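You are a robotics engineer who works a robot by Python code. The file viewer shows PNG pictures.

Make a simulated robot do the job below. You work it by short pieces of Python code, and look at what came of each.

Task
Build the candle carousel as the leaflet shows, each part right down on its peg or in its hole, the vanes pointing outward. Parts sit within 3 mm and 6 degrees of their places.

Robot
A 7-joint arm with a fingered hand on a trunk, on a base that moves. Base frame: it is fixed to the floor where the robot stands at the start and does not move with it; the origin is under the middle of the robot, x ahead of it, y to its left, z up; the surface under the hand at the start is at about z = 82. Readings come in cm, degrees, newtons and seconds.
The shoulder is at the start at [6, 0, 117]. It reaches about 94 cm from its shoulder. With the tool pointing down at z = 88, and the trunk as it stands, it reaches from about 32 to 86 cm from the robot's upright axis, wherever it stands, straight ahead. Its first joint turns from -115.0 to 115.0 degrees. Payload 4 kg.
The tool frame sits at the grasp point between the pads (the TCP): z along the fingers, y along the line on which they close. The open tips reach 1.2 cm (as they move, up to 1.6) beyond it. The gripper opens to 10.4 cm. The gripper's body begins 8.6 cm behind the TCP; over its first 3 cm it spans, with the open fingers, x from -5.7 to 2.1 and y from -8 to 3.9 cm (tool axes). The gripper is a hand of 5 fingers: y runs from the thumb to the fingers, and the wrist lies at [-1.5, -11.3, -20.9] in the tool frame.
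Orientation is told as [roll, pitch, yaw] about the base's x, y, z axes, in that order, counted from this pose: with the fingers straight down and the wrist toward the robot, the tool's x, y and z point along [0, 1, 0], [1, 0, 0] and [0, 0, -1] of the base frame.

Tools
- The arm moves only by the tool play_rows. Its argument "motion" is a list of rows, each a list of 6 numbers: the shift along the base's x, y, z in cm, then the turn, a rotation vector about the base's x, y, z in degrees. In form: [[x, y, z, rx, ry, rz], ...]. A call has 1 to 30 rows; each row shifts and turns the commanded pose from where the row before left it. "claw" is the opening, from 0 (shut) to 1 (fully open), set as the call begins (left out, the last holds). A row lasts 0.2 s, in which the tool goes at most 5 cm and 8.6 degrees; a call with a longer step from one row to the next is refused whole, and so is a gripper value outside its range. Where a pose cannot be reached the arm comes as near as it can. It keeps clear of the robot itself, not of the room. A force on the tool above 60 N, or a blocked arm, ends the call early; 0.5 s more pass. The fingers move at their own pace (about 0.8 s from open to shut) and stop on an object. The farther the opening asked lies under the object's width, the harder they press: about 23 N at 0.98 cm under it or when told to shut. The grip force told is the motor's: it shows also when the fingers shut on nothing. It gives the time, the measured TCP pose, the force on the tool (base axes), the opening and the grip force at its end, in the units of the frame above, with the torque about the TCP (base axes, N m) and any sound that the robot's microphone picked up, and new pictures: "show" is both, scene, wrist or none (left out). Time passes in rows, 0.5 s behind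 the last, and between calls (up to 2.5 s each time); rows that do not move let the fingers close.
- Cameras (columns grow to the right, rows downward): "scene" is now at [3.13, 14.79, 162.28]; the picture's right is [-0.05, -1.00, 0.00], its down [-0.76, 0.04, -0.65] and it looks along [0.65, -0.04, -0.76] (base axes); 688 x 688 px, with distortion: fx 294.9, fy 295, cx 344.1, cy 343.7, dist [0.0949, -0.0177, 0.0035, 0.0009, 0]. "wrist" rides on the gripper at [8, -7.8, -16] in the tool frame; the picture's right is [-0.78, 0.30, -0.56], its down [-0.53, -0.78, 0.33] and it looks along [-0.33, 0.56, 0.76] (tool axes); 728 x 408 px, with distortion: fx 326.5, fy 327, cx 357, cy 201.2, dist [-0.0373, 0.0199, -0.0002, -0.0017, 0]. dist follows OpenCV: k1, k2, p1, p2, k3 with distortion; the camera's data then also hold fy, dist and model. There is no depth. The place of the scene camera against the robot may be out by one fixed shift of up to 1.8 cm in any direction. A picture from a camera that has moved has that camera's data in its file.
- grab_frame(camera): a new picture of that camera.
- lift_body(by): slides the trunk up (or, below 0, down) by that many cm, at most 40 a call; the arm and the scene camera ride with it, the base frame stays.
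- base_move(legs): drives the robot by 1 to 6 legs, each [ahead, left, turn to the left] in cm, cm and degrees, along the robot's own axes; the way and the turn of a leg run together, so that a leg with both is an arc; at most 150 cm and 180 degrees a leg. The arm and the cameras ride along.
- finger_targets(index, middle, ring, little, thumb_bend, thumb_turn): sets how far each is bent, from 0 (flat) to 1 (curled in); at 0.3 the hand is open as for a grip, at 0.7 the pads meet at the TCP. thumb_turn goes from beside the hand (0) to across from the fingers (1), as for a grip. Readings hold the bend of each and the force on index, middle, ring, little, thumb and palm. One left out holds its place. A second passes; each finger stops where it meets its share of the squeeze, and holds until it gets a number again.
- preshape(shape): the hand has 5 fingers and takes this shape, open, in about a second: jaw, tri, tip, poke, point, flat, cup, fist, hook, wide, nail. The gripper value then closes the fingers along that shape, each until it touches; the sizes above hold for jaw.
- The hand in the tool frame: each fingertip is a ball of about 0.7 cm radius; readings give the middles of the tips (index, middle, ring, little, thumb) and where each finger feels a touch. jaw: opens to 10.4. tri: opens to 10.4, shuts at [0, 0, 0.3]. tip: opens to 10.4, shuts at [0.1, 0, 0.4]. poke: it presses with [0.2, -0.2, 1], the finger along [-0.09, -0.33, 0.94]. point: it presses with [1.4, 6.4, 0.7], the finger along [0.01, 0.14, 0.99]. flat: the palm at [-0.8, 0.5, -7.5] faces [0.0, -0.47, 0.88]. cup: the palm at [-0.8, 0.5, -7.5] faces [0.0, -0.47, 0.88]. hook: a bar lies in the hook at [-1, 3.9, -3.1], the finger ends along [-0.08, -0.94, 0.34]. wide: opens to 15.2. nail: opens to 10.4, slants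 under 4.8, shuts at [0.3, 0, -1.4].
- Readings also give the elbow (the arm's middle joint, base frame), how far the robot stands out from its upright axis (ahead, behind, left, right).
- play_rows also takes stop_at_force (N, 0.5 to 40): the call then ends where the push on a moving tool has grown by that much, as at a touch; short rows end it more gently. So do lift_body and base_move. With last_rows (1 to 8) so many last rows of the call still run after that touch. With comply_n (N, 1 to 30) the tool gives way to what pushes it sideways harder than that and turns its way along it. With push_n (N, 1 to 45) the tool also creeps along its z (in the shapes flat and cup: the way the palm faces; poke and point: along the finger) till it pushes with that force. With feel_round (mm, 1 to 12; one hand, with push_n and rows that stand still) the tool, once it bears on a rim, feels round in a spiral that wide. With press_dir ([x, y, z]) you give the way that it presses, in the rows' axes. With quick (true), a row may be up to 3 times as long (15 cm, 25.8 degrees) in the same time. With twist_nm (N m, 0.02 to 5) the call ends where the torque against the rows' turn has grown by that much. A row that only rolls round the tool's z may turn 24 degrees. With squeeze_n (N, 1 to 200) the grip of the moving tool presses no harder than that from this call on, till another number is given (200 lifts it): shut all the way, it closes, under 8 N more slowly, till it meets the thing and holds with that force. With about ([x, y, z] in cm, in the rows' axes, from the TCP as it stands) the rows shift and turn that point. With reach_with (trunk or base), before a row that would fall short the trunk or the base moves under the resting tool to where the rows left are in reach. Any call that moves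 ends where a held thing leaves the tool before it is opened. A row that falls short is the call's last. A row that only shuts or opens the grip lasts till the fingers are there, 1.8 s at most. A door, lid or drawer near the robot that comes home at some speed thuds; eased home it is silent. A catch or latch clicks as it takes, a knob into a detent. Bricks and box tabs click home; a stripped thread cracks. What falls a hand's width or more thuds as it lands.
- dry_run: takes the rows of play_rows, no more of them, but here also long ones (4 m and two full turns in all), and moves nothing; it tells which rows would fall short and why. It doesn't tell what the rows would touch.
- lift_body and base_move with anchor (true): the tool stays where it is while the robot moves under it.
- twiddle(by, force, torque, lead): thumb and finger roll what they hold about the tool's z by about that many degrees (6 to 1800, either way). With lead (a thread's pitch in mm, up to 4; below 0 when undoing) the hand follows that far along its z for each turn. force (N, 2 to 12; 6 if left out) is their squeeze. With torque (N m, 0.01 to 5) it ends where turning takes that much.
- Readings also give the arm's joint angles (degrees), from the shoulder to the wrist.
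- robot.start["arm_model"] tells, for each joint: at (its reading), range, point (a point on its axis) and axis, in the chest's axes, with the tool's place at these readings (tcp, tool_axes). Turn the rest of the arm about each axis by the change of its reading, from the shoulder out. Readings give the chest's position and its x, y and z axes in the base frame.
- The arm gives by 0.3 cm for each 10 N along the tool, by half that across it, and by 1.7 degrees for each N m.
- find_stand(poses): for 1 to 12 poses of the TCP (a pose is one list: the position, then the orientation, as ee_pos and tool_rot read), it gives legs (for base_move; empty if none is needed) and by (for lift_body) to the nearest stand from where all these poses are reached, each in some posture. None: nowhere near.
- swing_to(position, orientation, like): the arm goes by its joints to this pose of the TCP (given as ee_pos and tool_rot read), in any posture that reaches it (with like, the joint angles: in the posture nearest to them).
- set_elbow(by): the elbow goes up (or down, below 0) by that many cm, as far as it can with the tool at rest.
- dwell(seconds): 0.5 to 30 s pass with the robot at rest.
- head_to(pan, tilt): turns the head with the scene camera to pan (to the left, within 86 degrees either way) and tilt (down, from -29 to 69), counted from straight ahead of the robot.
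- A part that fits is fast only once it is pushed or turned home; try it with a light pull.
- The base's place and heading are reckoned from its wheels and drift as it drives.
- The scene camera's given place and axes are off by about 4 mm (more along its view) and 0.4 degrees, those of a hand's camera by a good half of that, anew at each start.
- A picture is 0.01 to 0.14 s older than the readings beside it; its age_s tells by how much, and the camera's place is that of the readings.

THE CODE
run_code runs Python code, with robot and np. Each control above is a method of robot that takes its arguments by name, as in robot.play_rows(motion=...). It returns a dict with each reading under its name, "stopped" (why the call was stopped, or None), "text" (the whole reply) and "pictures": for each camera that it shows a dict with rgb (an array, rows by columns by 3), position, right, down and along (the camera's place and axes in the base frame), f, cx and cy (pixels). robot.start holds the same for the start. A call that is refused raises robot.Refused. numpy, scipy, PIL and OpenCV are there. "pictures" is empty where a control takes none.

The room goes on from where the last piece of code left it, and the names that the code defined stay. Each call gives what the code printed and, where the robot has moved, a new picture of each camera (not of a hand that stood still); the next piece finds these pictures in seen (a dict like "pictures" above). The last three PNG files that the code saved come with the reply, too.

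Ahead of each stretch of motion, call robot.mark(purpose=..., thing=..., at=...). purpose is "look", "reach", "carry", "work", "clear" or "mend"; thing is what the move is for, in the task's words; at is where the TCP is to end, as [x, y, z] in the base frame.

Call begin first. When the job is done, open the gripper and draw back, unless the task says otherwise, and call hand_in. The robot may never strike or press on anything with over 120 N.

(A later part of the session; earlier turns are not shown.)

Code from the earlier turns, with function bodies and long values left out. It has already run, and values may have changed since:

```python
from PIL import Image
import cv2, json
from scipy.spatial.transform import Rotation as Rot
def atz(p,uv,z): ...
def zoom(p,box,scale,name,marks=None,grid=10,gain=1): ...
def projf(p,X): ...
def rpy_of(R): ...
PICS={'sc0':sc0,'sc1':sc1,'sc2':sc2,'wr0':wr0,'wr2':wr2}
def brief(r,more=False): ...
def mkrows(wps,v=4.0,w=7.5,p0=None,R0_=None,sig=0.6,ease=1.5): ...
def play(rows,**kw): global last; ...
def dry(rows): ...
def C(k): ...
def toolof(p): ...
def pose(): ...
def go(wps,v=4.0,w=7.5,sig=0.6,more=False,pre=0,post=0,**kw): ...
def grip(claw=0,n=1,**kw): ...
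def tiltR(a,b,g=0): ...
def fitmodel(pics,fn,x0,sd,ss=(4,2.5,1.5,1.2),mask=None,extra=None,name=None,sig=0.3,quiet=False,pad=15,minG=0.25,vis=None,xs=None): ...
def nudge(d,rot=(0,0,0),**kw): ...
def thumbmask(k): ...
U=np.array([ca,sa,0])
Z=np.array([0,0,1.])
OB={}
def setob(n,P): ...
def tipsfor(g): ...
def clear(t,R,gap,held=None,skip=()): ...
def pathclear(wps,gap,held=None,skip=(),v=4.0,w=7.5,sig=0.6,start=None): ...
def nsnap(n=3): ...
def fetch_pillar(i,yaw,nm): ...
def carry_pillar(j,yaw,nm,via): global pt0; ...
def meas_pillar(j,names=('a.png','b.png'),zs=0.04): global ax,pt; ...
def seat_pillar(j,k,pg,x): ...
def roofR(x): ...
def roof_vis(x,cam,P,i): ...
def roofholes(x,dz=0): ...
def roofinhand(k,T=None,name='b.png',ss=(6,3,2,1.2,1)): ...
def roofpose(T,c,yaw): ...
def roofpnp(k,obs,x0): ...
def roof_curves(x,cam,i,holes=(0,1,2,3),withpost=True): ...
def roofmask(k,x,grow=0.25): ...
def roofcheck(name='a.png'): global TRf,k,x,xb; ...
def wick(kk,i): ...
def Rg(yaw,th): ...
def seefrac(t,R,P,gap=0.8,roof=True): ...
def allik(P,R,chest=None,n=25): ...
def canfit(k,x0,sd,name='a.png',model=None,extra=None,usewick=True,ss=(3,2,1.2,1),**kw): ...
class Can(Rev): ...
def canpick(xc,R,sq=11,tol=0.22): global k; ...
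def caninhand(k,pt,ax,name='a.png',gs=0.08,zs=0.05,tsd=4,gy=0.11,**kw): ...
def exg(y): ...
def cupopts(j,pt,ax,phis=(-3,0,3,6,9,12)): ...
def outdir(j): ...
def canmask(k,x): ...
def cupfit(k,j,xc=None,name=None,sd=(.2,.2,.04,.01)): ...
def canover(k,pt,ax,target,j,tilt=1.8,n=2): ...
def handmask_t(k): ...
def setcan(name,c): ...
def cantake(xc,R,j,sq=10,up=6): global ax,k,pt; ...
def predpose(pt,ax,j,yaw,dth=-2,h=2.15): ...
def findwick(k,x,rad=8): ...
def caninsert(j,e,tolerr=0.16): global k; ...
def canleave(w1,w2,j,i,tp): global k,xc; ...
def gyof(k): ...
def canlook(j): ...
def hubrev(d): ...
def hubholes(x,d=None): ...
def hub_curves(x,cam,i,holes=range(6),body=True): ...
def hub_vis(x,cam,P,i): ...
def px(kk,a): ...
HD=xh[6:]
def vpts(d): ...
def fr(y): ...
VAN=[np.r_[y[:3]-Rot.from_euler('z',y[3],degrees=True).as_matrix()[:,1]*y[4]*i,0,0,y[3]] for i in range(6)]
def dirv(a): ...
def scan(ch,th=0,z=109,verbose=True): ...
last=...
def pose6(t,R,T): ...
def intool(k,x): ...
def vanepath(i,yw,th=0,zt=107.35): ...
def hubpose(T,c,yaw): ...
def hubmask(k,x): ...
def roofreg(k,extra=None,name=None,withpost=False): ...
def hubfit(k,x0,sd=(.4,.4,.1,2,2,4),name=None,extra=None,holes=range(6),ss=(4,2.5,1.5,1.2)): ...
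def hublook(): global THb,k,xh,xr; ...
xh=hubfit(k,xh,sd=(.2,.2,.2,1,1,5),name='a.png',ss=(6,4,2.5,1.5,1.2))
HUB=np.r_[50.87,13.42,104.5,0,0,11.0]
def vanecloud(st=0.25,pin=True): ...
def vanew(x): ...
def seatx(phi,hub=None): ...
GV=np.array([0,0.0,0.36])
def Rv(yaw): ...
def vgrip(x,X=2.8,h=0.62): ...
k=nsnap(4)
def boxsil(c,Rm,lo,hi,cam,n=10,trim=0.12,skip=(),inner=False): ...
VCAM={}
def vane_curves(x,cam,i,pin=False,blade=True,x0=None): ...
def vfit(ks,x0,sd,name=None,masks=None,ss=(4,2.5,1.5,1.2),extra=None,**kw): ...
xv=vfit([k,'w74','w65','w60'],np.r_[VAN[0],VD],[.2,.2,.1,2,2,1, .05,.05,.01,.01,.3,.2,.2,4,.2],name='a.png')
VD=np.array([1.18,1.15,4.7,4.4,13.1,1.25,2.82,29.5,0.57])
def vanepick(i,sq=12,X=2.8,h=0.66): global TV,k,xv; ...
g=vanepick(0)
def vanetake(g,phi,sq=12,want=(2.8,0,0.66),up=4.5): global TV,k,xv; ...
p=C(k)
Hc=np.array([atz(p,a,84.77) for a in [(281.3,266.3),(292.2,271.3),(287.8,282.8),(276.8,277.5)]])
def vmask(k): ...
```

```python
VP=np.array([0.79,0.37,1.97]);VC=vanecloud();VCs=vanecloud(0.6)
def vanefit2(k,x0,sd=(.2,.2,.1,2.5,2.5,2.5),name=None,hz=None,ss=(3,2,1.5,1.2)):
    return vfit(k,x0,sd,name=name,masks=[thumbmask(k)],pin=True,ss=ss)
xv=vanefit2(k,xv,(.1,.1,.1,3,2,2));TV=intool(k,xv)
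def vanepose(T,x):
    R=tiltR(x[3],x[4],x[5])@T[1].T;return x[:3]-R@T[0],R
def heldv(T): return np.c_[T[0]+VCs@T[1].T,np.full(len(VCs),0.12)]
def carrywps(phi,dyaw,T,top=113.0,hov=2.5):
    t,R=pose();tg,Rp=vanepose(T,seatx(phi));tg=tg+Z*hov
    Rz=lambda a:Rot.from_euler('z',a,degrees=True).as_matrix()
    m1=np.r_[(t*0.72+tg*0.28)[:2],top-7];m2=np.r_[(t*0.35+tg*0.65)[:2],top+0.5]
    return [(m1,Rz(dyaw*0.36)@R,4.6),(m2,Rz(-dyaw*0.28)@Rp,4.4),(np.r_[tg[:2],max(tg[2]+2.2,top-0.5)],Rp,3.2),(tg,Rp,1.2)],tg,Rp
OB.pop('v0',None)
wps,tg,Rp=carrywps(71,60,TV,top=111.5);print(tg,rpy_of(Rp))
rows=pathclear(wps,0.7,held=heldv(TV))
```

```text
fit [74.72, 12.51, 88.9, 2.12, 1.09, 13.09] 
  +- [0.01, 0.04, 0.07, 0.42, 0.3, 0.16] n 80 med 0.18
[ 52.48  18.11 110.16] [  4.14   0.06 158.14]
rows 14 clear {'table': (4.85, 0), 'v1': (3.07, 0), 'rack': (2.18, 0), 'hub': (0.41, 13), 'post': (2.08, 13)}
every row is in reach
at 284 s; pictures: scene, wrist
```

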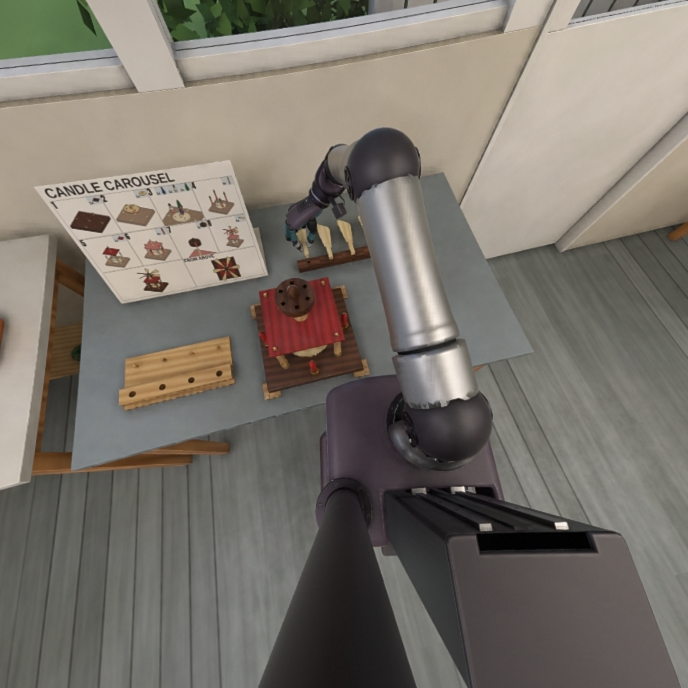

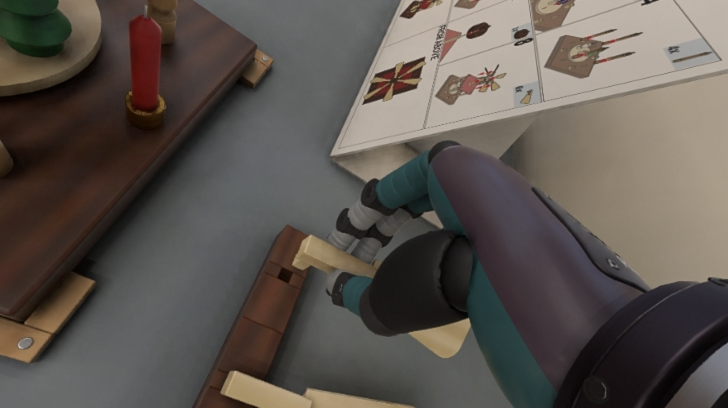

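```python
def cloudmask(k,P,grow=3):
    p=C(k);dep=(P-p['position'])@p['along'];uv=projf(p,P[dep>2]);m=np.zeros((408,728),np.uint8)
    for u,d in zip(uv,dep[dep>2]):
        if -20<u[0]<750 and -20<u[1]<430: cv2.circle(m,(int(round(u[0])),int(round(u[1]))),int(0.13*326/d+grow-1),1,-1)
    return m>0
VPLACED=[]
def vanelook(phi,show=True):
    global k,xv,xh,TV,HUB
    k=nsnap(4);t,R=toolof(PICS[k])
    xv=vanefit2(k,pose6(t,R,TV),sd=(.15,.15,.06,2,2,2));TV=intool(k,xv)
    m=cloudmask(k,np.concatenate([vanew(xv)]+[vanew(seatx(a+HUB[5]-11)) for a in VPLACED]),grow=2.5)
    xh=hubfit(k,HUB,sd=(.2,.2,.12,.8,.8,3),extra=m,name='b.png' if show else None,ss=(5,3,2,1.2,1))
    j=int(round((phi-11)/60))%6;hole=hubholes(xh)[j];Rm=tiltR(xv[3],xv[4],xv[5]);tip=xv[:3]+Rm@[VP[0],0,-VP[2]]
    e=hole-tip;dy=(xh[5]+60*j-xv[5]+180)%360-180;print('ERR',e,'radial/tang',round(e@dirv(phi),3),round(e@dirv(phi+90),3),'yaw',round(dy,1),'tilt hub-vane',xh[3:5]-xv[3:5])
    HUB[5]=xh[5]
    if show:
        p=C(k);Q=tiltR(xh[3],xh[4],xh[5]+60*j);sq=np.array([[a,b,0] for a in(-1,1) for b in(-1,1)])
        mk=projf(p,np.r_[tip+sq*VP[1]@Rm.T,hole+sq*HD[7]@Q.T]);u=projf(p,tip)[0];b=(int(u[0]-28),int(u[1]-35),int(u[0]+32),int(u[1]+25))
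        a=zoom(PICS[k],b,12,'a.png',gain=1.6);c=zoom(PICS[k],b,12,'a.png',marks=mk,gain=1.6);W=Image.new('RGB',(a.width*2,a.height));W.paste(a,(0,0));W.paste(c,(a.width,0));W.save('a.png')
    return e,dy
r=go(wps,more=True)
e,dy=vanelook(71)
```

```text
time_s 287.4 | stopped None | ee_pos [52.41, 17.96, 110.32] | tool_rot [4.3, 0.4, 158.0] | wrist_force [0.4, 0.4, 0.2] | moment [0.02, -0.03, 0.0] | finger_gap 0.65 | grasp_force 12.1 | finger forces [6.5, 5.7, 0.0, 0.0, 12.2, 0.0] | joint angles [-30.0, 30.6, 4.1, 87.0, 25.5, 88.0, -129.4]
tips [[0.94, 0.97, 0.4], [-0.89, 1.1, 0.37], [-2.54, -0.45, -6.56], [-3.66, -0.62, -7.04], [0.0, -1.08, 0.29]]
   > touch: [[0.86, 0.63, 0.44], [-0.93, 0.69, 0.28], -, -, [-0.04, -0.58, 0.33]]
   > joints allow a turn about the tool's z of: [100.0, -90.0]
   true [ 52.43  17.79 110.44] [  4.37   0.28 157.95]
fit [51.55, 15.21, 109.44, 0.17, 0.04, 70.96] 
  +- [0.02, 0.02, 0.06, 0.23, 0.4, 0.14] n 82 med 0.19
fit [50.94, 13.34, 104.7, -0.22, -0.44, 10.81] 
  +- [0.01, 0.01, 0.03, 0.25, 0.27, 0.12] n 165 med 0.25
ERR [ 0.1   0.23 -0.61] radial/tang 0.25 -0.024 yaw -0.1 tilt hub-vane [-0.38 -0.48]
at 287 s; pictures: scene, wrist, b.png, a.png
```

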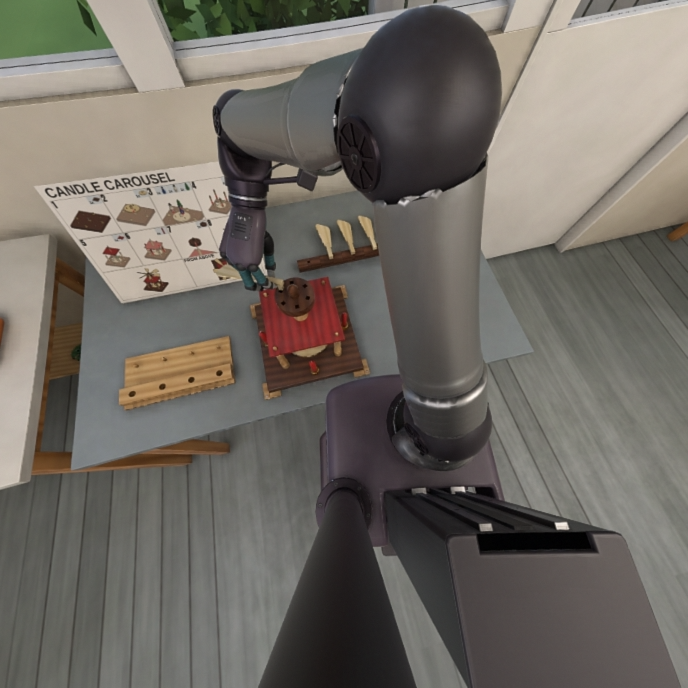

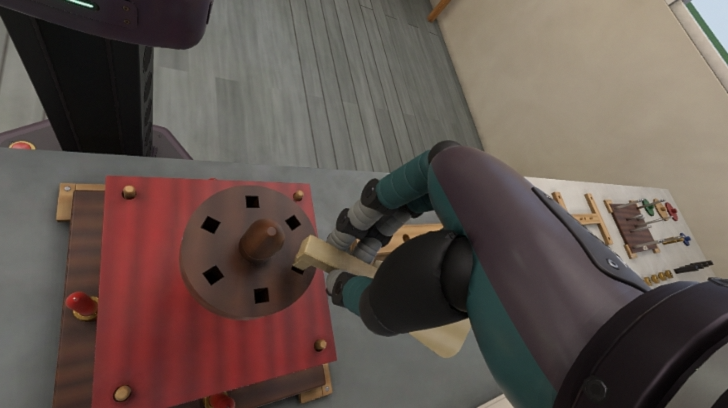

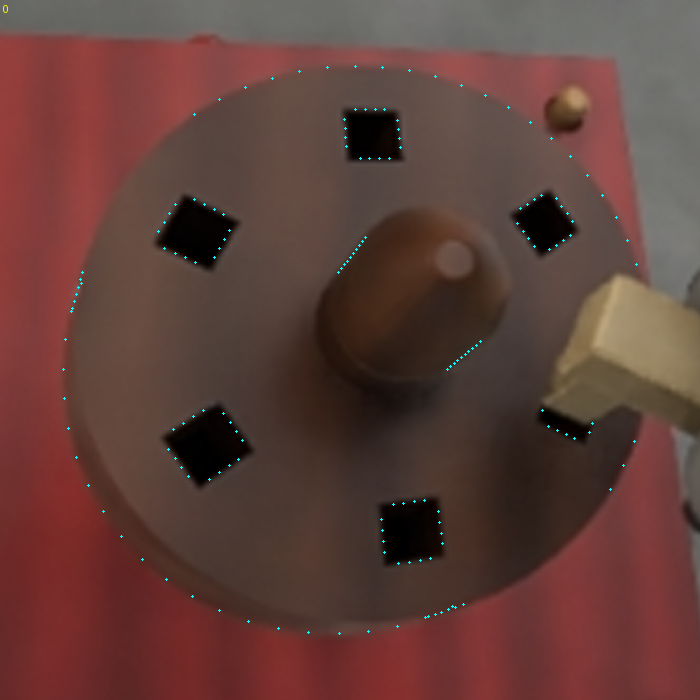

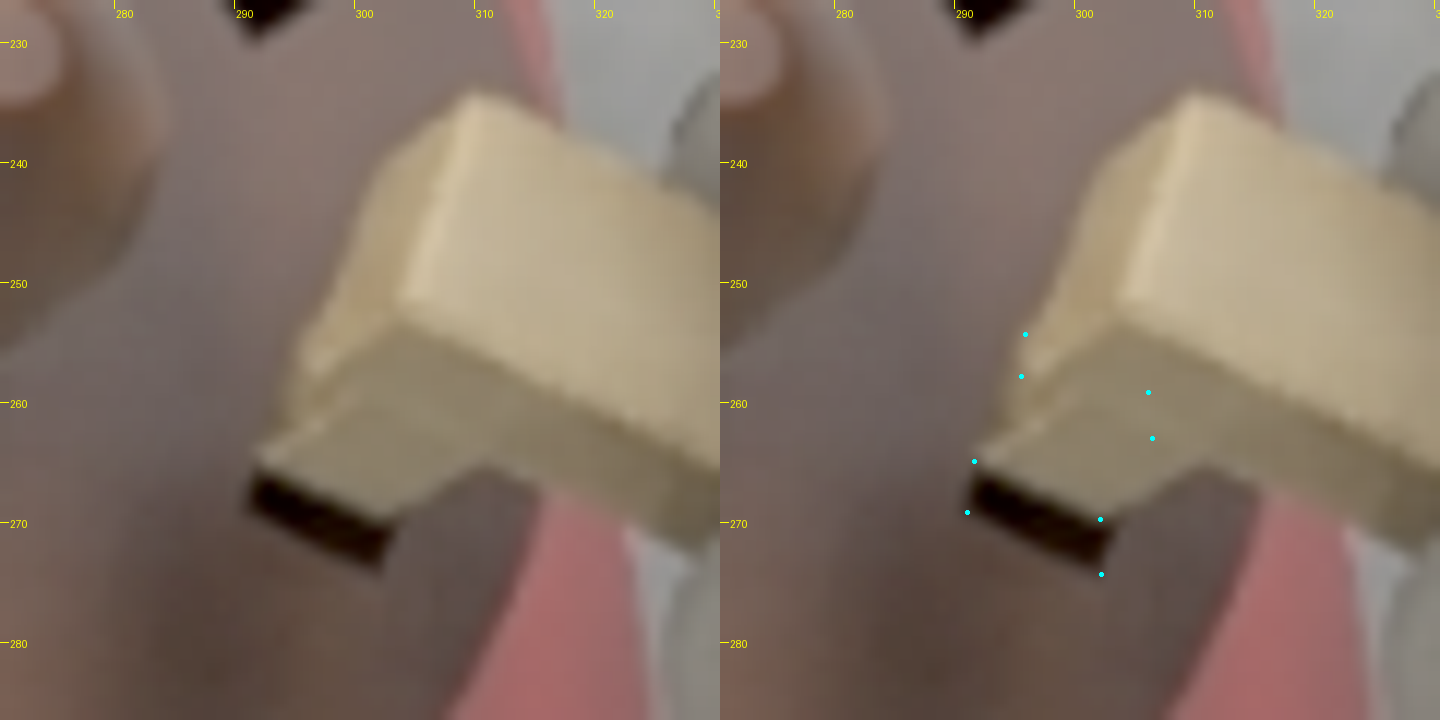

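```python
xr=roofreg(k,hubmask(k,xh)|cloudmask(k,vanew(xv)));print('hub over roof',xh[:3]-xr[:3])
nudge([e[0],e[1],e[2]+0.28])
e,dy=vanelook(71)
```

```text
fit [50.85, 13.33, 97.5, -0.04, 0.07, 10.73] 
  +- [0.01, 0.01, 0.02, 0.19, 0.19, 0.06] n 96 med 0.10
hub over roof [0.09 0.02 7.19]
nudge asked [ 0.1   0.23 -0.33] moved [ 0.08  0.36 -0.48] [  4.3    0.28 157.95] [0.5, 0.2, -0.2]
fit [51.62, 15.57, 108.93, 1.29, 0.29, 71.11] 
  +- [0.02, 0.02, 0.05, 0.27, 0.43, 0.15] n 75 med 0.20
fit [50.99, 13.48, 104.5, -0.15, -0.37, 10.89] 
  +- [0.01, 0.01, 0.03, 0.26, 0.28, 0.12] n 163 med 0.20
ERR [ 0.09 -0.04 -0.31] radial/tang -0.011 -0.102 yaw -0.2 tilt hub-vane [-1.44 -0.66]
at 288 s; pictures: scene, wrist, b.png, a.png
```

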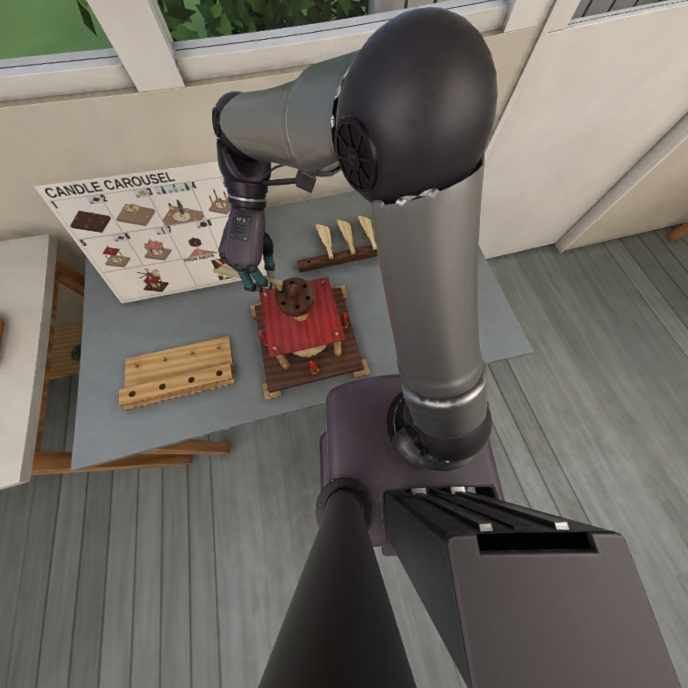

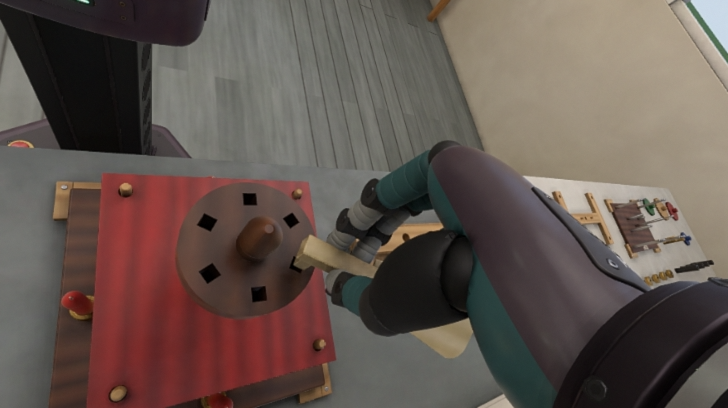

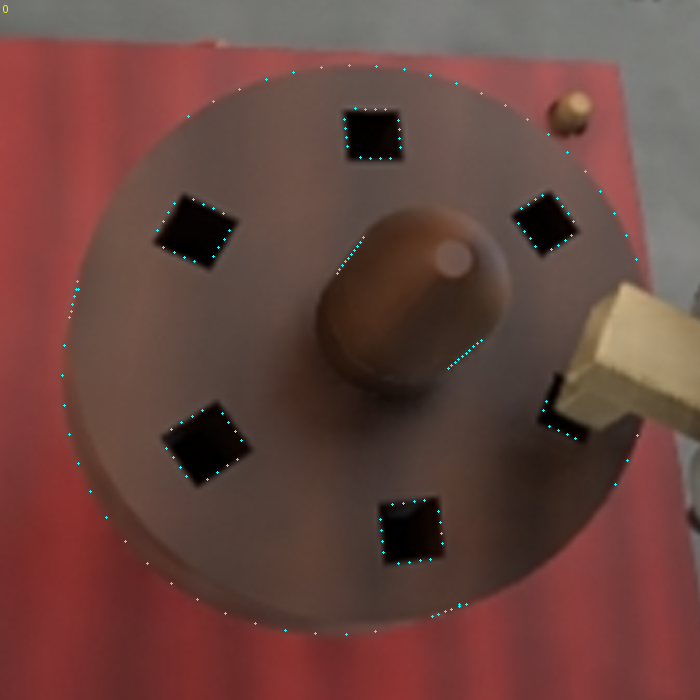

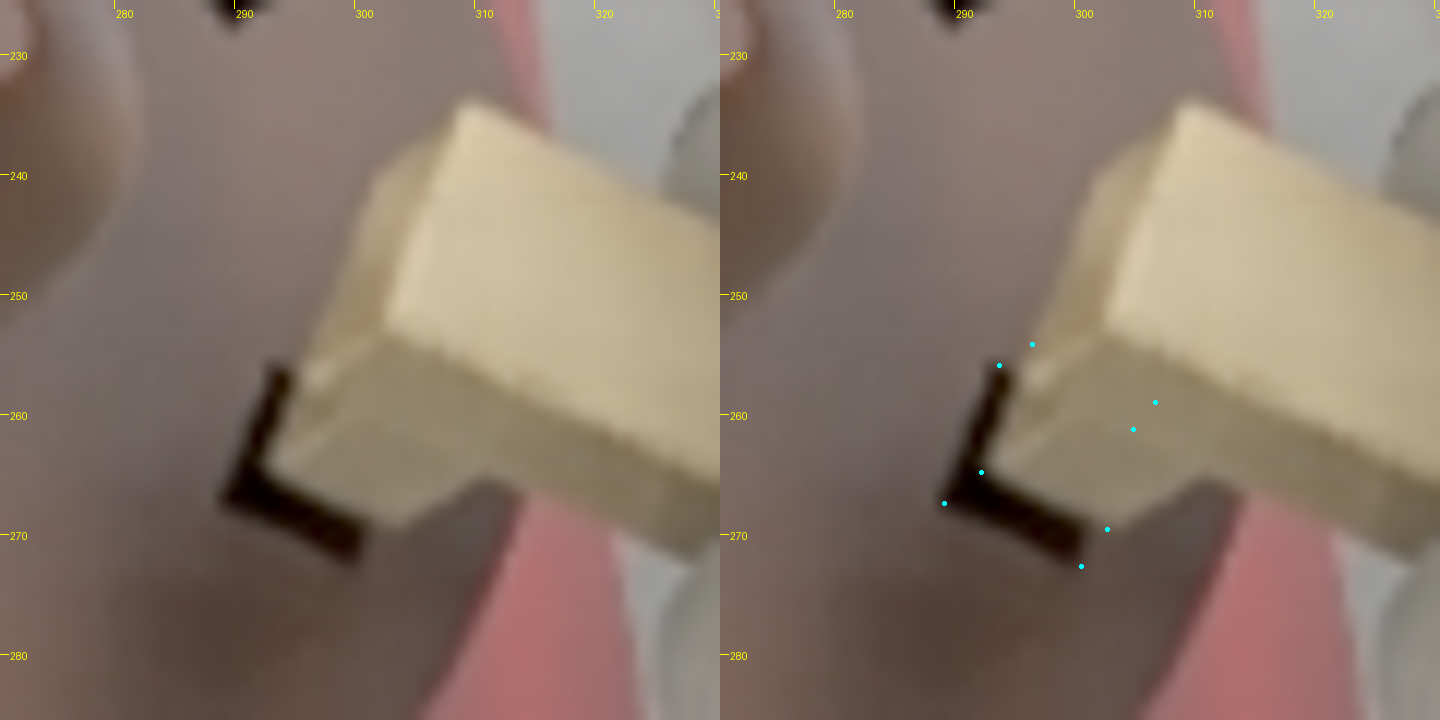

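```python
def vaneins(e,f=2.0,lift=0.0):
    gap=-e[2]+VP[2];t0,_=pose();n=int(np.ceil((gap+0.35+lift)/0.25))
    r=play([[float(e[0]),float(e[1]),lift,0,0,0]]+([[0]*6] if lift else [])+[[0,0,-(gap+0.35+lift)/n,0,0,0]]*n,stop_at_force=f);brief(r,True)
    t1,_=pose();left=gap-(t0[2]-t1[2]);print('moved',t1-t0,'left',round(left,2));return left
left=vaneins(e)
e,dy=vanelook(71)
```

```text
time_s 291.3 | stopped stopped in row 12: the force on the tool changed by as much as was asked; the commanded pose now lies on the row's line, as far along as the tool got | ee_pos [52.49, 18.25, 107.58] | tool_rot [4.4, 0.2, 158.1] | wrist_force [0.7, -0.6, 1.1] | moment [-0.03, 0.01, 0.01] | finger_gap 0.72 | grasp_force 12.1 | finger forces [7.7, 4.6, 0.0, 0.1, 11.9, 0.0] | joint angles [-29.9, 33.1, 4.6, 88.1, 25.3, 84.7, -130.5]
tips [[0.94, 0.97, 0.4], [-0.91, 1.16, 0.21], [-2.54, -0.45, -6.56], [-3.66, -0.62, -7.04], [0.0, -1.08, 0.29]]
   > touch: [[0.89, 0.58, 0.54], [-0.89, 0.77, 0.26], -, -, [-0.07, -0.67, 0.3]]
   > joints allow a turn about the tool's z of: [100.0, -100.0]
   > stopped in row 12: the force on the tool changed by as much as was asked; the commanded pose now lies on the row's line, as far along as the tool got
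moved [ 0.01 -0.01 -2.2 ] left 0.08
fit [51.61, 15.59, 106.72, 1.15, 0.44, 70.63] 
  +- [0.02, 0.02, 0.06, 0.27, 0.52, 0.14] n 74 med 0.21
fit [50.96, 13.35, 104.75, -1.52, -0.35, 10.67] 
  +- [0.01, 0.01, 0.02, 0.24, 0.26, 0.12] n 155 med 0.26
ERR [ 0.09 -0.14  2.08] radial/tang -0.098 -0.131 yaw 0.0 tilt hub-vane [-2.66 -0.79]
at 291 s; pictures: scene, wrist, b.png, a.png
```

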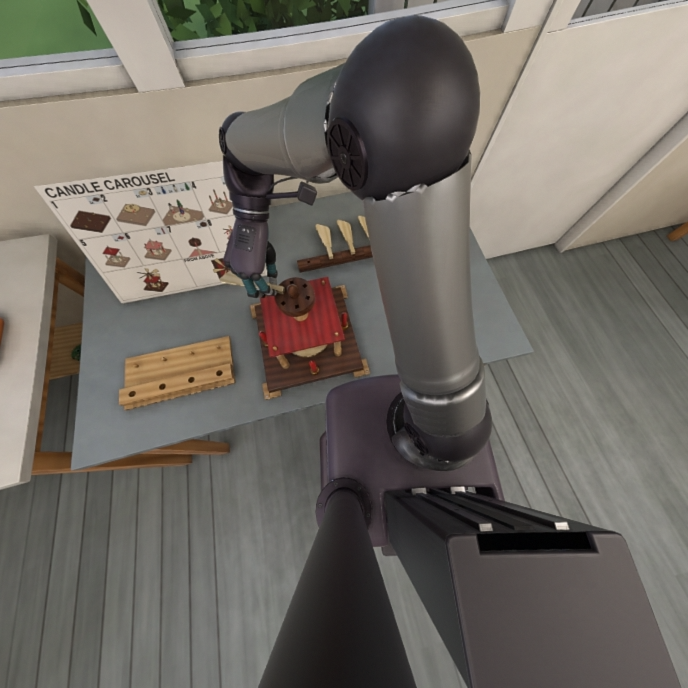

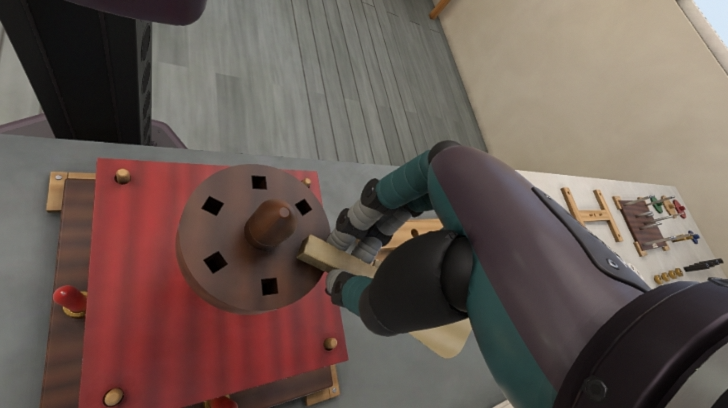

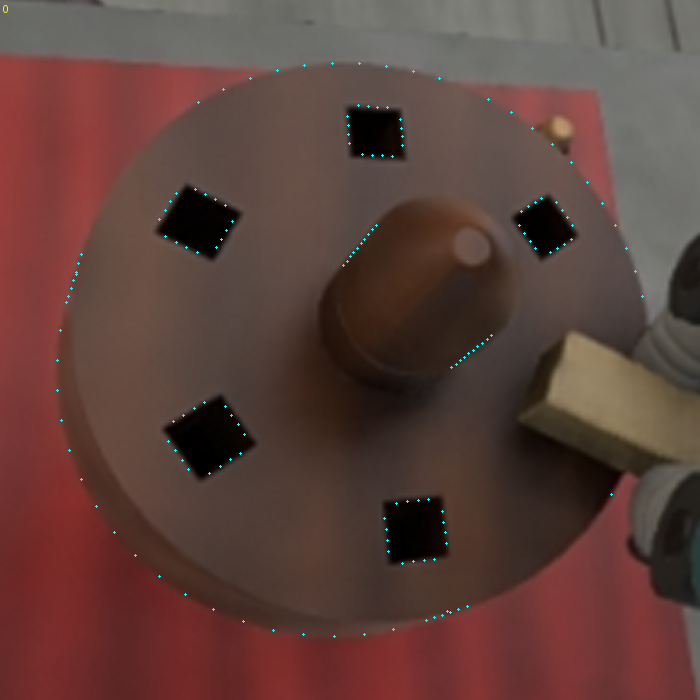

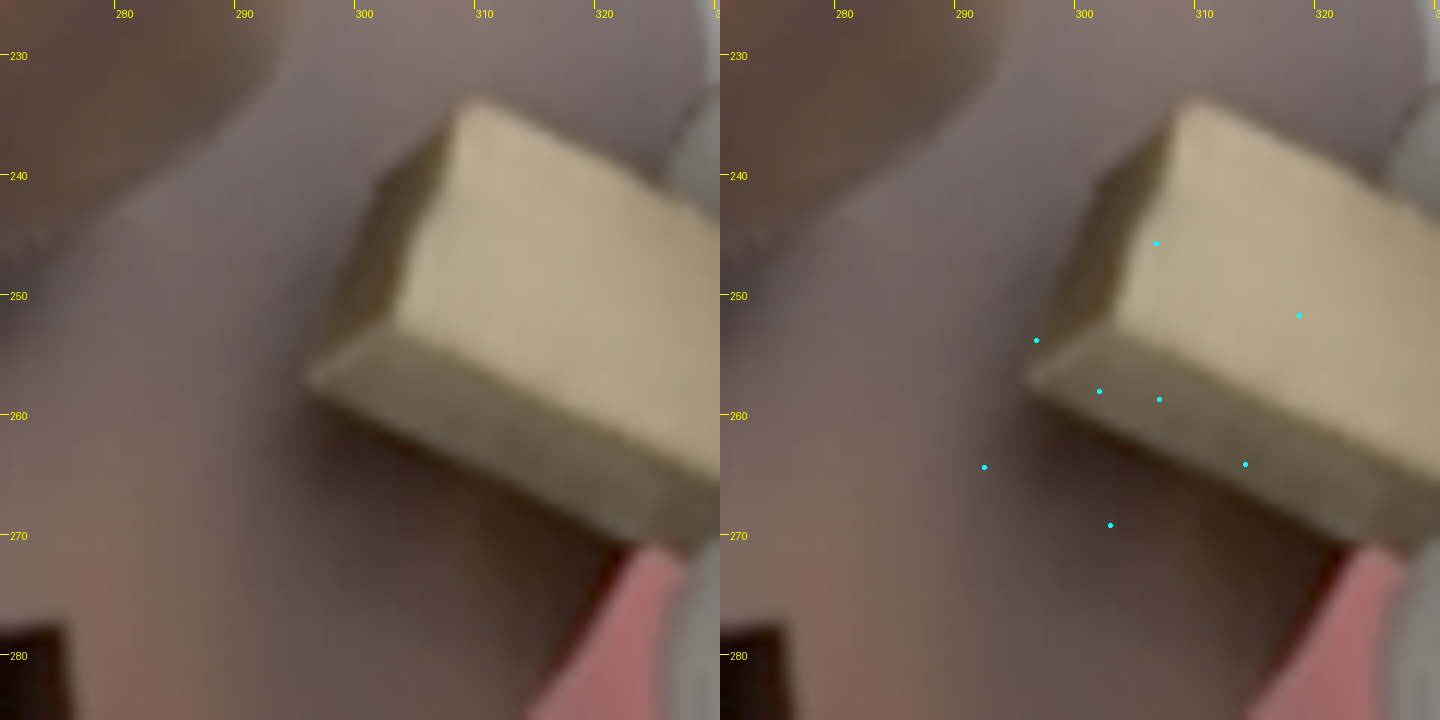

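```python
def vaneleave(phi,claw=0.29,up=4.2):
    global k,xv,xh
    VPLACED.append(phi)
    t,R=pose();robot.mark(purpose="clear",thing="vane",at=(t+Z*up).round(1).tolist())
    r=play([[0]*6]*2+mkrows([(t+Z*1.2,R,1.2),(t+Z*up,R,2.5)],p0=t,R0_=R,sig=0.4),claw=claw);brief(r)
    k=nsnap(4)
    m=cloudmask(k,np.concatenate([vanew(seatx(a+HUB[5]-11)) for a in VPLACED]),grow=4)
    xh=hubfit(k,HUB,sd=(.2,.2,.12,1,1,4),extra=m,name=None,ss=(6,4,2,1.2,1));HUB[5]=xh[5]
    x0=seatx(phi+xh[5]-11,xh);xv=vfit(k,x0,[.15,.15,.3,2,2,3],name='a.png',ss=(6,4,2.5,1.5,1.2))
    Rm=tiltR(xv[3],xv[4],xv[5]);j=int(round((phi-11)/60))%6;print('pin top - hole',xv[:3]+Rm@[VP[0],0,0]-hubholes(xh)[j],'yaw off',(xv[5]-xh[5]-60*j+180)%360-180)
    for a in VPLACED: setob('s%d'%a,vanew(seatx(a+HUB[5]-11)))
    zoom(PICS[k],(0,0,728,408),1.6,'c.png',grid=50)
def torack(i,dyaw,top=112.5):
    t,R=pose();tg,Rp=vgrip(VAN[i],h=0.75);Rz=lambda a:Rot.from_euler('z',a,degrees=True).as_matrix()
    m1=np.r_[(t*0.62+tg*0.38)[:2],max(top,t[2])];m2=np.r_[(t*0.25+tg*0.75)[:2],104]
    return [(m1,Rz(dyaw*0.4)@R,4.5),(m2,Rz(-dyaw*0.25)@Rp,4.6),(tg+Z*8,Rp,4.2),(tg+Z*2.8,Rp,2.2)],tg
vaneleave(71)
wps,tg=torack(1,-60);rows=pathclear(wps,3.0)
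```

```text
time_s 293.8 | stopped None | ee_pos [52.49, 18.45, 111.77] | tool_rot [4.3, 0.2, 158.0] | wrist_force [0.7, -0.3, -0.1] | moment [0.02, 0.01, 0.03] | finger_gap 2.88 | grasp_force 0.0 | finger forces [0.0, 0.1, 0.0, 0.0, 0.0, 0.0] | joint angles [-29.5, 30.0, 5.3, 85.3, 25.3, 89.7, -127.6]
   > joints allow a turn about the tool's z of: [100.0, -90.0]
fit [50.99, 13.24, 104.6, -0.08, -0.31, 11.09] 
  +- [0.01, 0.01, 0.03, 0.26, 0.3, 0.13] n 156 med 0.20
fit [51.79, 15.61, 106.83, 0.18, 1.37, 70.4] 
  +- [0.05, 0.06, 0.2, 0.6, 1.27, 0.3] n 56 med 0.11
pin top - hole [0.11 0.27 0.06] yaw off -0.6926042835060571
rows 15 clear {'hub': (3.55, 1), 's71': (2.9, 1), 'v1': (2.12, 14), 'v2': (3.89, 14), 'rack': (2.89, 14)}
every row is in reach
at 294 s; pictures: scene, wrist, a.png, c.png
```

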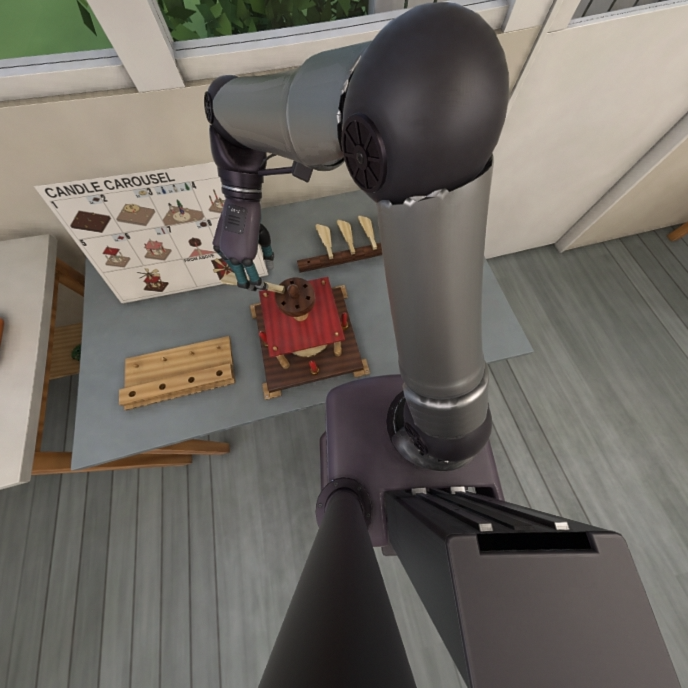

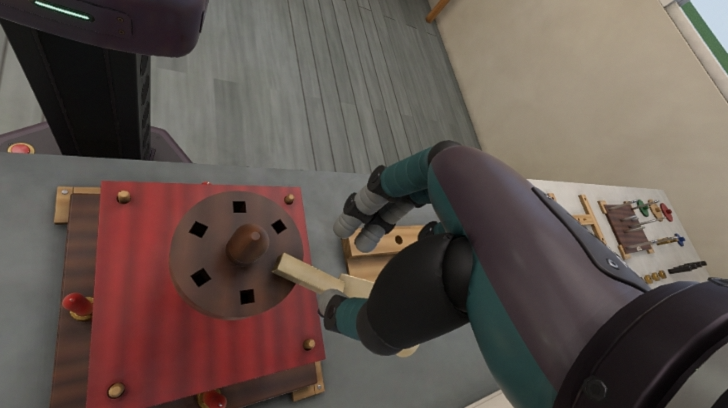

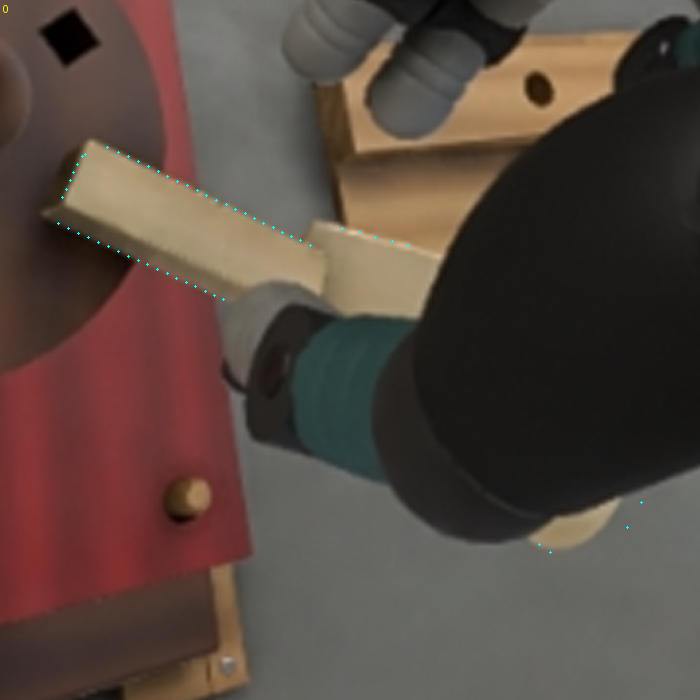

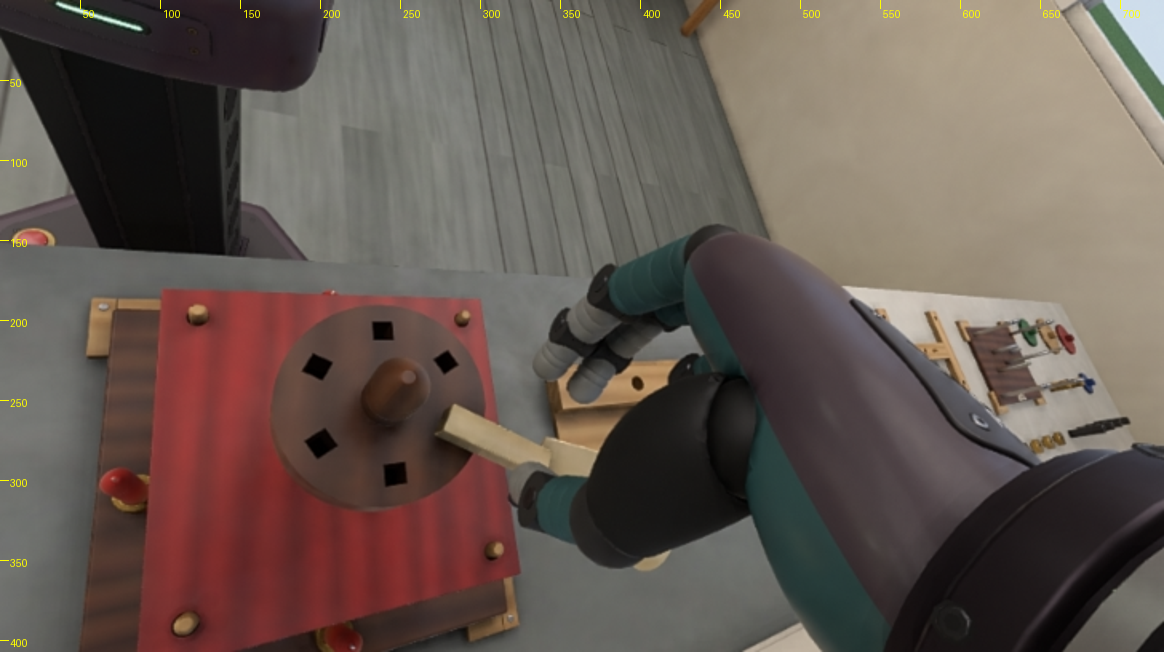

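```python
def vanereach(wps,tg,i,phi):
    global k
    robot.mark(purpose="reach",thing="vane",at=tg.round(1).tolist())
    r=go(wps,w=8.2)
    if r['stopped']: return
    k=nsnap(3);g=vanepick(i,h=0.6)
    vanetake(g,phi,want=(2.85,0,0.74))
def vanetake(g,phi,sq=12,want=(2.85,0,0.74),up=4.5):
    global k,xv,TV
    d=tiltR(xv[3],xv[4],xv[5])@(np.array(want)-g)
    if abs(d[2])>0.15 or np.linalg.norm(d[:2])>0.25:
        nudge(d);t,R=pose();TV=(R.T@(xv[:3]-t),TV[1]);print('grip point in vane',tiltR(xv[3],xv[4],xv[5]).T@(t+R@GV-xv[:3]))
    grip(0,squeeze_n=sq)
    if last['finger forces'][4]<5: r=play([[0]*6]*2);brief(r,True)
    if last['finger forces'][4]<4: print('WEAK');return
    t,R=pose();robot.mark(purpose="carry",thing="vane",at=vgrip(seatx(phi))[0].round(1).tolist())
    go([(t+Z*2.2,R,1.2),(t+Z*up,R,2.5)],sig=0.4,more=True)
    k=nsnap(4);t,R=toolof(PICS[k])
    xv=vfit(k,pose6(t,R,TV),[.25,.25,.12,3,3,3],name=None,ss=(6,4,2.5,1.5,1.2))
    xv=vanefit2(k,xv,(.1,.1,.08,3,2,2),name='a.png');TV=intool(k,xv)
    print('grip point in vane',tiltR(xv[3],xv[4],xv[5]).T@(t+R@GV-xv[:3]))
vanereach(wps,tg,1,131)
OB.pop('v1',None)
wps,tg,Rp=carrywps(131,120,TV,top=113);print(tg,rpy_of(Rp))
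rows=pathclear(wps,0.7,held=heldv(TV),w=8.2)
```

```text
time_s 297.0 | stopped None | ee_pos [78.67, 6.12, 88.85] | tool_rot [5.1, -2.1, 100.8] | wrist_force [-0.5, 0.3, 0.5] | moment [-0.02, -0.01, 0.01] | finger_gap 2.88 | grasp_force 0.1 | finger forces [0.1, 0.0, 0.0, 0.1, 0.0, 0.0] | joint angles [-6.6, 69.7, -4.7, 56.0, 45.7, 71.7, -116.4]
   > joints allow a turn about the tool's z of: [230.0, -50.0]
   true [78.69  6.01 88.81] [  4.89  -2.29 100.87]
fit [76.0, 5.62, 84.78, 0.44, 1.15, 10.55] 
  +- [0.01, 0.03, 0.07, 0.6, 0.29, 0.18] n 66 med 0.10
time_s 298.3 | stopped None | ee_pos [78.68, 6.08, 85.7] | tool_rot [5.1, -2.1, 100.4] | wrist_force [0.4, -0.2, 0.7] | moment [0.04, 0.03, 0.03] | finger_gap 2.88 | grasp_force 0.0 | finger forces [0.8, 0.0, 0.0, 0.0, 0.1, 0.0] | joint angles [-6.3, 73.4, -4.0, 54.2, 45.8, 69.8, -117.1]
   > touch: [[0.58, 2.37, 1.14], -, -, -, -]
   > joints allow a turn about the tool's z of: [90.0, -40.0]
   true [78.82  6.16 85.59] [  5.11  -2.19 100.32]
fit [76.02, 5.63, 84.68, 0.86, 1.68, 10.59] 
  +- [0.01, 0.04, 0.08, 0.61, 0.31, 0.18] n 71 med 0.10
grip point in vane [2.8  0.03 0.63] force [0.4, -0.2, 0.7] [0.8, 0.0, 0.0, 0.0, 0.1, 0.0]
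time_s 299.9 | stopped None | ee_pos [78.69, 6.13, 85.72] | tool_rot [5.0, -2.4, 100.2] | wrist_force [1.1, 2.3, 1.7] | moment [0.02, 0.02, -0.05] | finger_gap 0.78 | grasp_force 12.1 | finger forces [9.1, 5.5, 0.1, 0.0, 11.2, 0.1] | joint angles [-6.3, 73.4, -4.0, 54.1, 45.9, 69.9, -117.0]
tips [[0.88, 0.83, 0.47], [-0.82, 0.94, 0.26], [-2.44, -0.68, -6.07], [-3.58, -0.75, -6.69], [-0.01, -1.28, 0.32]]
   > mean force: [-0.1, 1.09, 1.66]
   > touch: [[0.89, 0.65, 0.58], [-0.84, 0.34, 0.31], -, -, [-0.03, -0.85, 0.29]]
   > joints allow a turn about the tool's z of: [90.0, -40.0]
   true [78.83  6.21 85.61] [  5.11  -2.25 100.27]
time_s 301.5 | stopped None | ee_pos [78.78, 6.18, 90.13] | tool_rot [5.0, -2.3, 100.2] | wrist_force [-0.5, -0.5, -0.2] | moment [0.02, 0.06, 0.0] | finger_gap 0.77 | grasp_force 12.2 | finger forces [6.2, 5.2, 0.0, 0.0, 11.6, 0.1] | joint angles [-6.4, 68.2, -3.8, 56.5, 44.7, 71.9, -114.9]
tips [[0.88, 0.83, 0.47], [-0.82, 0.94, 0.26], [-2.49, -0.53, -6.58], [-3.7, -0.48, -6.98], [-0.01, -1.28, 0.32]]
   > touch: [[0.9, 0.39, 0.39], [-0.82, 0.51, 0.28], -, -, [-0.06, -0.8, 0.27]]
   > joints allow a turn about the tool's z of: [230.0, -50.0]
   true [78.92  6.21 90.09] [  5.05  -2.1  100.39]
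fit [76.12, 5.51, 89.16, 2.13, 1.06, 11.12] 
  +- [0.02, 0.05, 0.11, 1.39, 0.49, 0.2] n 44 med 0.09
fit [76.12, 5.5, 89.16, 2.76, 1.19, 11.18] 
  +- [0.01, 0.03, 0.06, 0.41, 0.28, 0.15] n 83 med 0.18
grip point in vane [2.84 0.2  0.6 ]
[ 47.38  17.12 110.12] [   4.38    0.84 -139.78]
rows 20 clear {'v2': (2.68, 0), 'rack': (2.39, 0), 'hub': (0.29, 15), 's71': (1.61, 19), 'post': (2.0, 19)}
every row is in reach
at 301 s; pictures: scene, wrist, a.png
```

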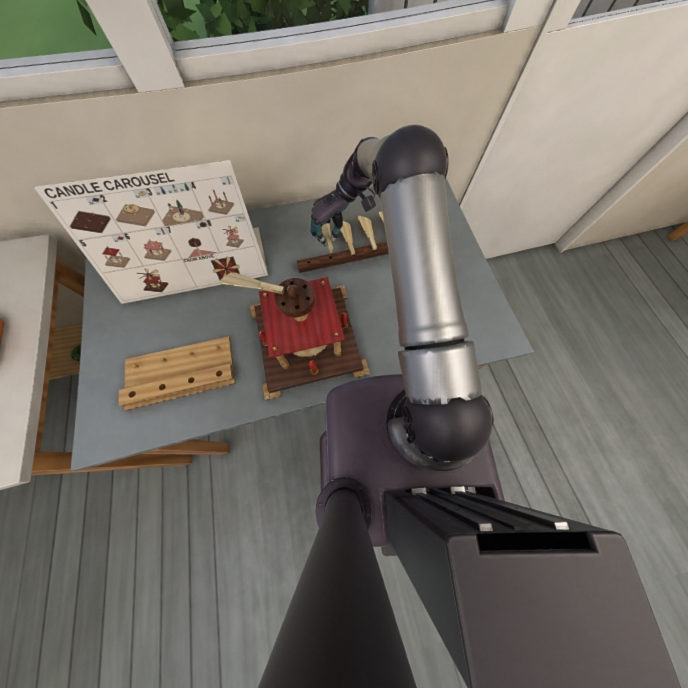

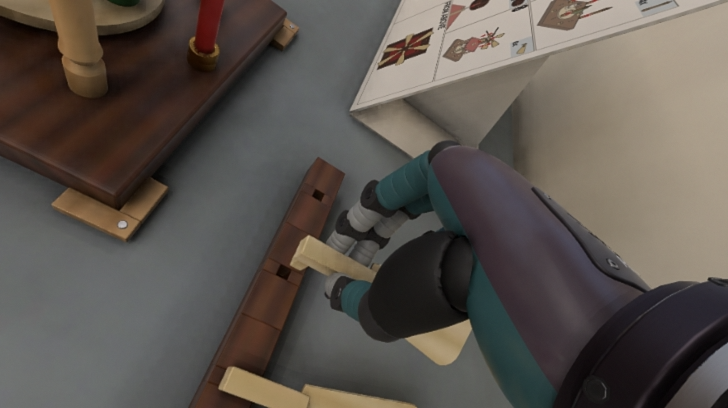

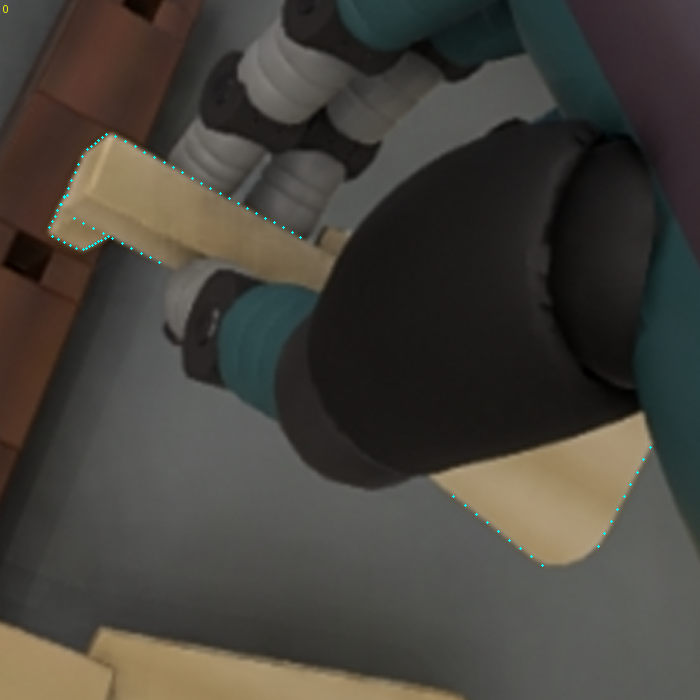

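```python
wps,tg,Rp=carrywps(131,120,TV,top=114,hov=2.4)
wps[1]=(wps[1][0]+[0,3.5,0],)+wps[1][1:];wps[2]=(wps[2][0]+[0,0.5,-0.5],)+wps[2][1:]
def pathmin(wps,gap,held,w=8.2,skiplast=2):
    t,R=pose();rows=mkrows(wps,4.0,w,p0=t,R0_=R);best={}
    for i,x in enumerate(rows[:len(rows)-skiplast]):
        for q in range(3):
            t=t+np.array(x[:3])/3;R=Rot.from_rotvec(np.radians(x[3:])/3).as_matrix()@R
            for n,d in clear(t,R,gap,held).items():
                if d<best.get(n,(99,))[0]: best[n]=(round(float(d),2),i)
    tx=dry(rows)['text'].split('fingertips')[0].strip();print('rows',len(rows),{a:b for a,b in best.items() if b[0]<5},tx)
    return min(b[0] for b in best.values()),'every row' in tx
m,ok=pathmin(wps,0.7,heldv(TV),skiplast=3)
if ok and m>1.0:
    r=go(wps,w=8.2,more=True)
    e,dy=vanelook(131)
```

```text
rows 20 {'v2': (2.71, 0), 'rack': (2.42, 0), 'hub': (1.6, 15), 's71': (2.04, 16), 'post': (2.93, 16)} every row is in reach
time_s 305.9 | stopped None | ee_pos [47.43, 17.08, 110.0] | tool_rot [4.3, 0.6, -139.8] | wrist_force [0.8, -0.2, 0.6] | moment [0.01, -0.04, 0.0] | finger_gap 0.67 | grasp_force 11.9 | finger forces [5.8, 5.3, 0.0, 0.1, 11.3, 0.1] | joint angles [-41.0, 30.0, 11.9, 89.0, -1.4, 98.0, -165.0]
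tips [[0.88, 0.83, 0.47], [-0.82, 0.94, 0.26], [-2.44, -0.41, -6.57], [-3.73, -0.57, -7.08], [-0.01, -1.28, 0.32]]
   > touch: [[0.86, 0.36, 0.43], [-0.76, 0.44, 0.31], -, -, [-0.04, -0.84, 0.35]]
   > joints allow a turn about the tool's z of: [150.0, -50.0]
   true [ 47.58  17.16 110.15] [   4.18    0.44 -139.96]
fit [49.62, 15.12, 109.18, 0.9, 0.33, 130.58] 
  +- [0.03, 0.01, 0.05, 0.33, 0.32, 0.13] n 88 med 0.19
fit [51.01, 13.51, 104.7, -0.51, -0.71, 11.36] 
  +- [0.01, 0.01, 0.03, 0.3, 0.29, 0.18] n 132 med 0.19
ERR [-0.1   0.03 -0.41] radial/tang 0.09 0.055 yaw 0.8 tilt hub-vane [-1.41 -1.04]
at 306 s; pictures: scene, wrist, b.png, a.png
```

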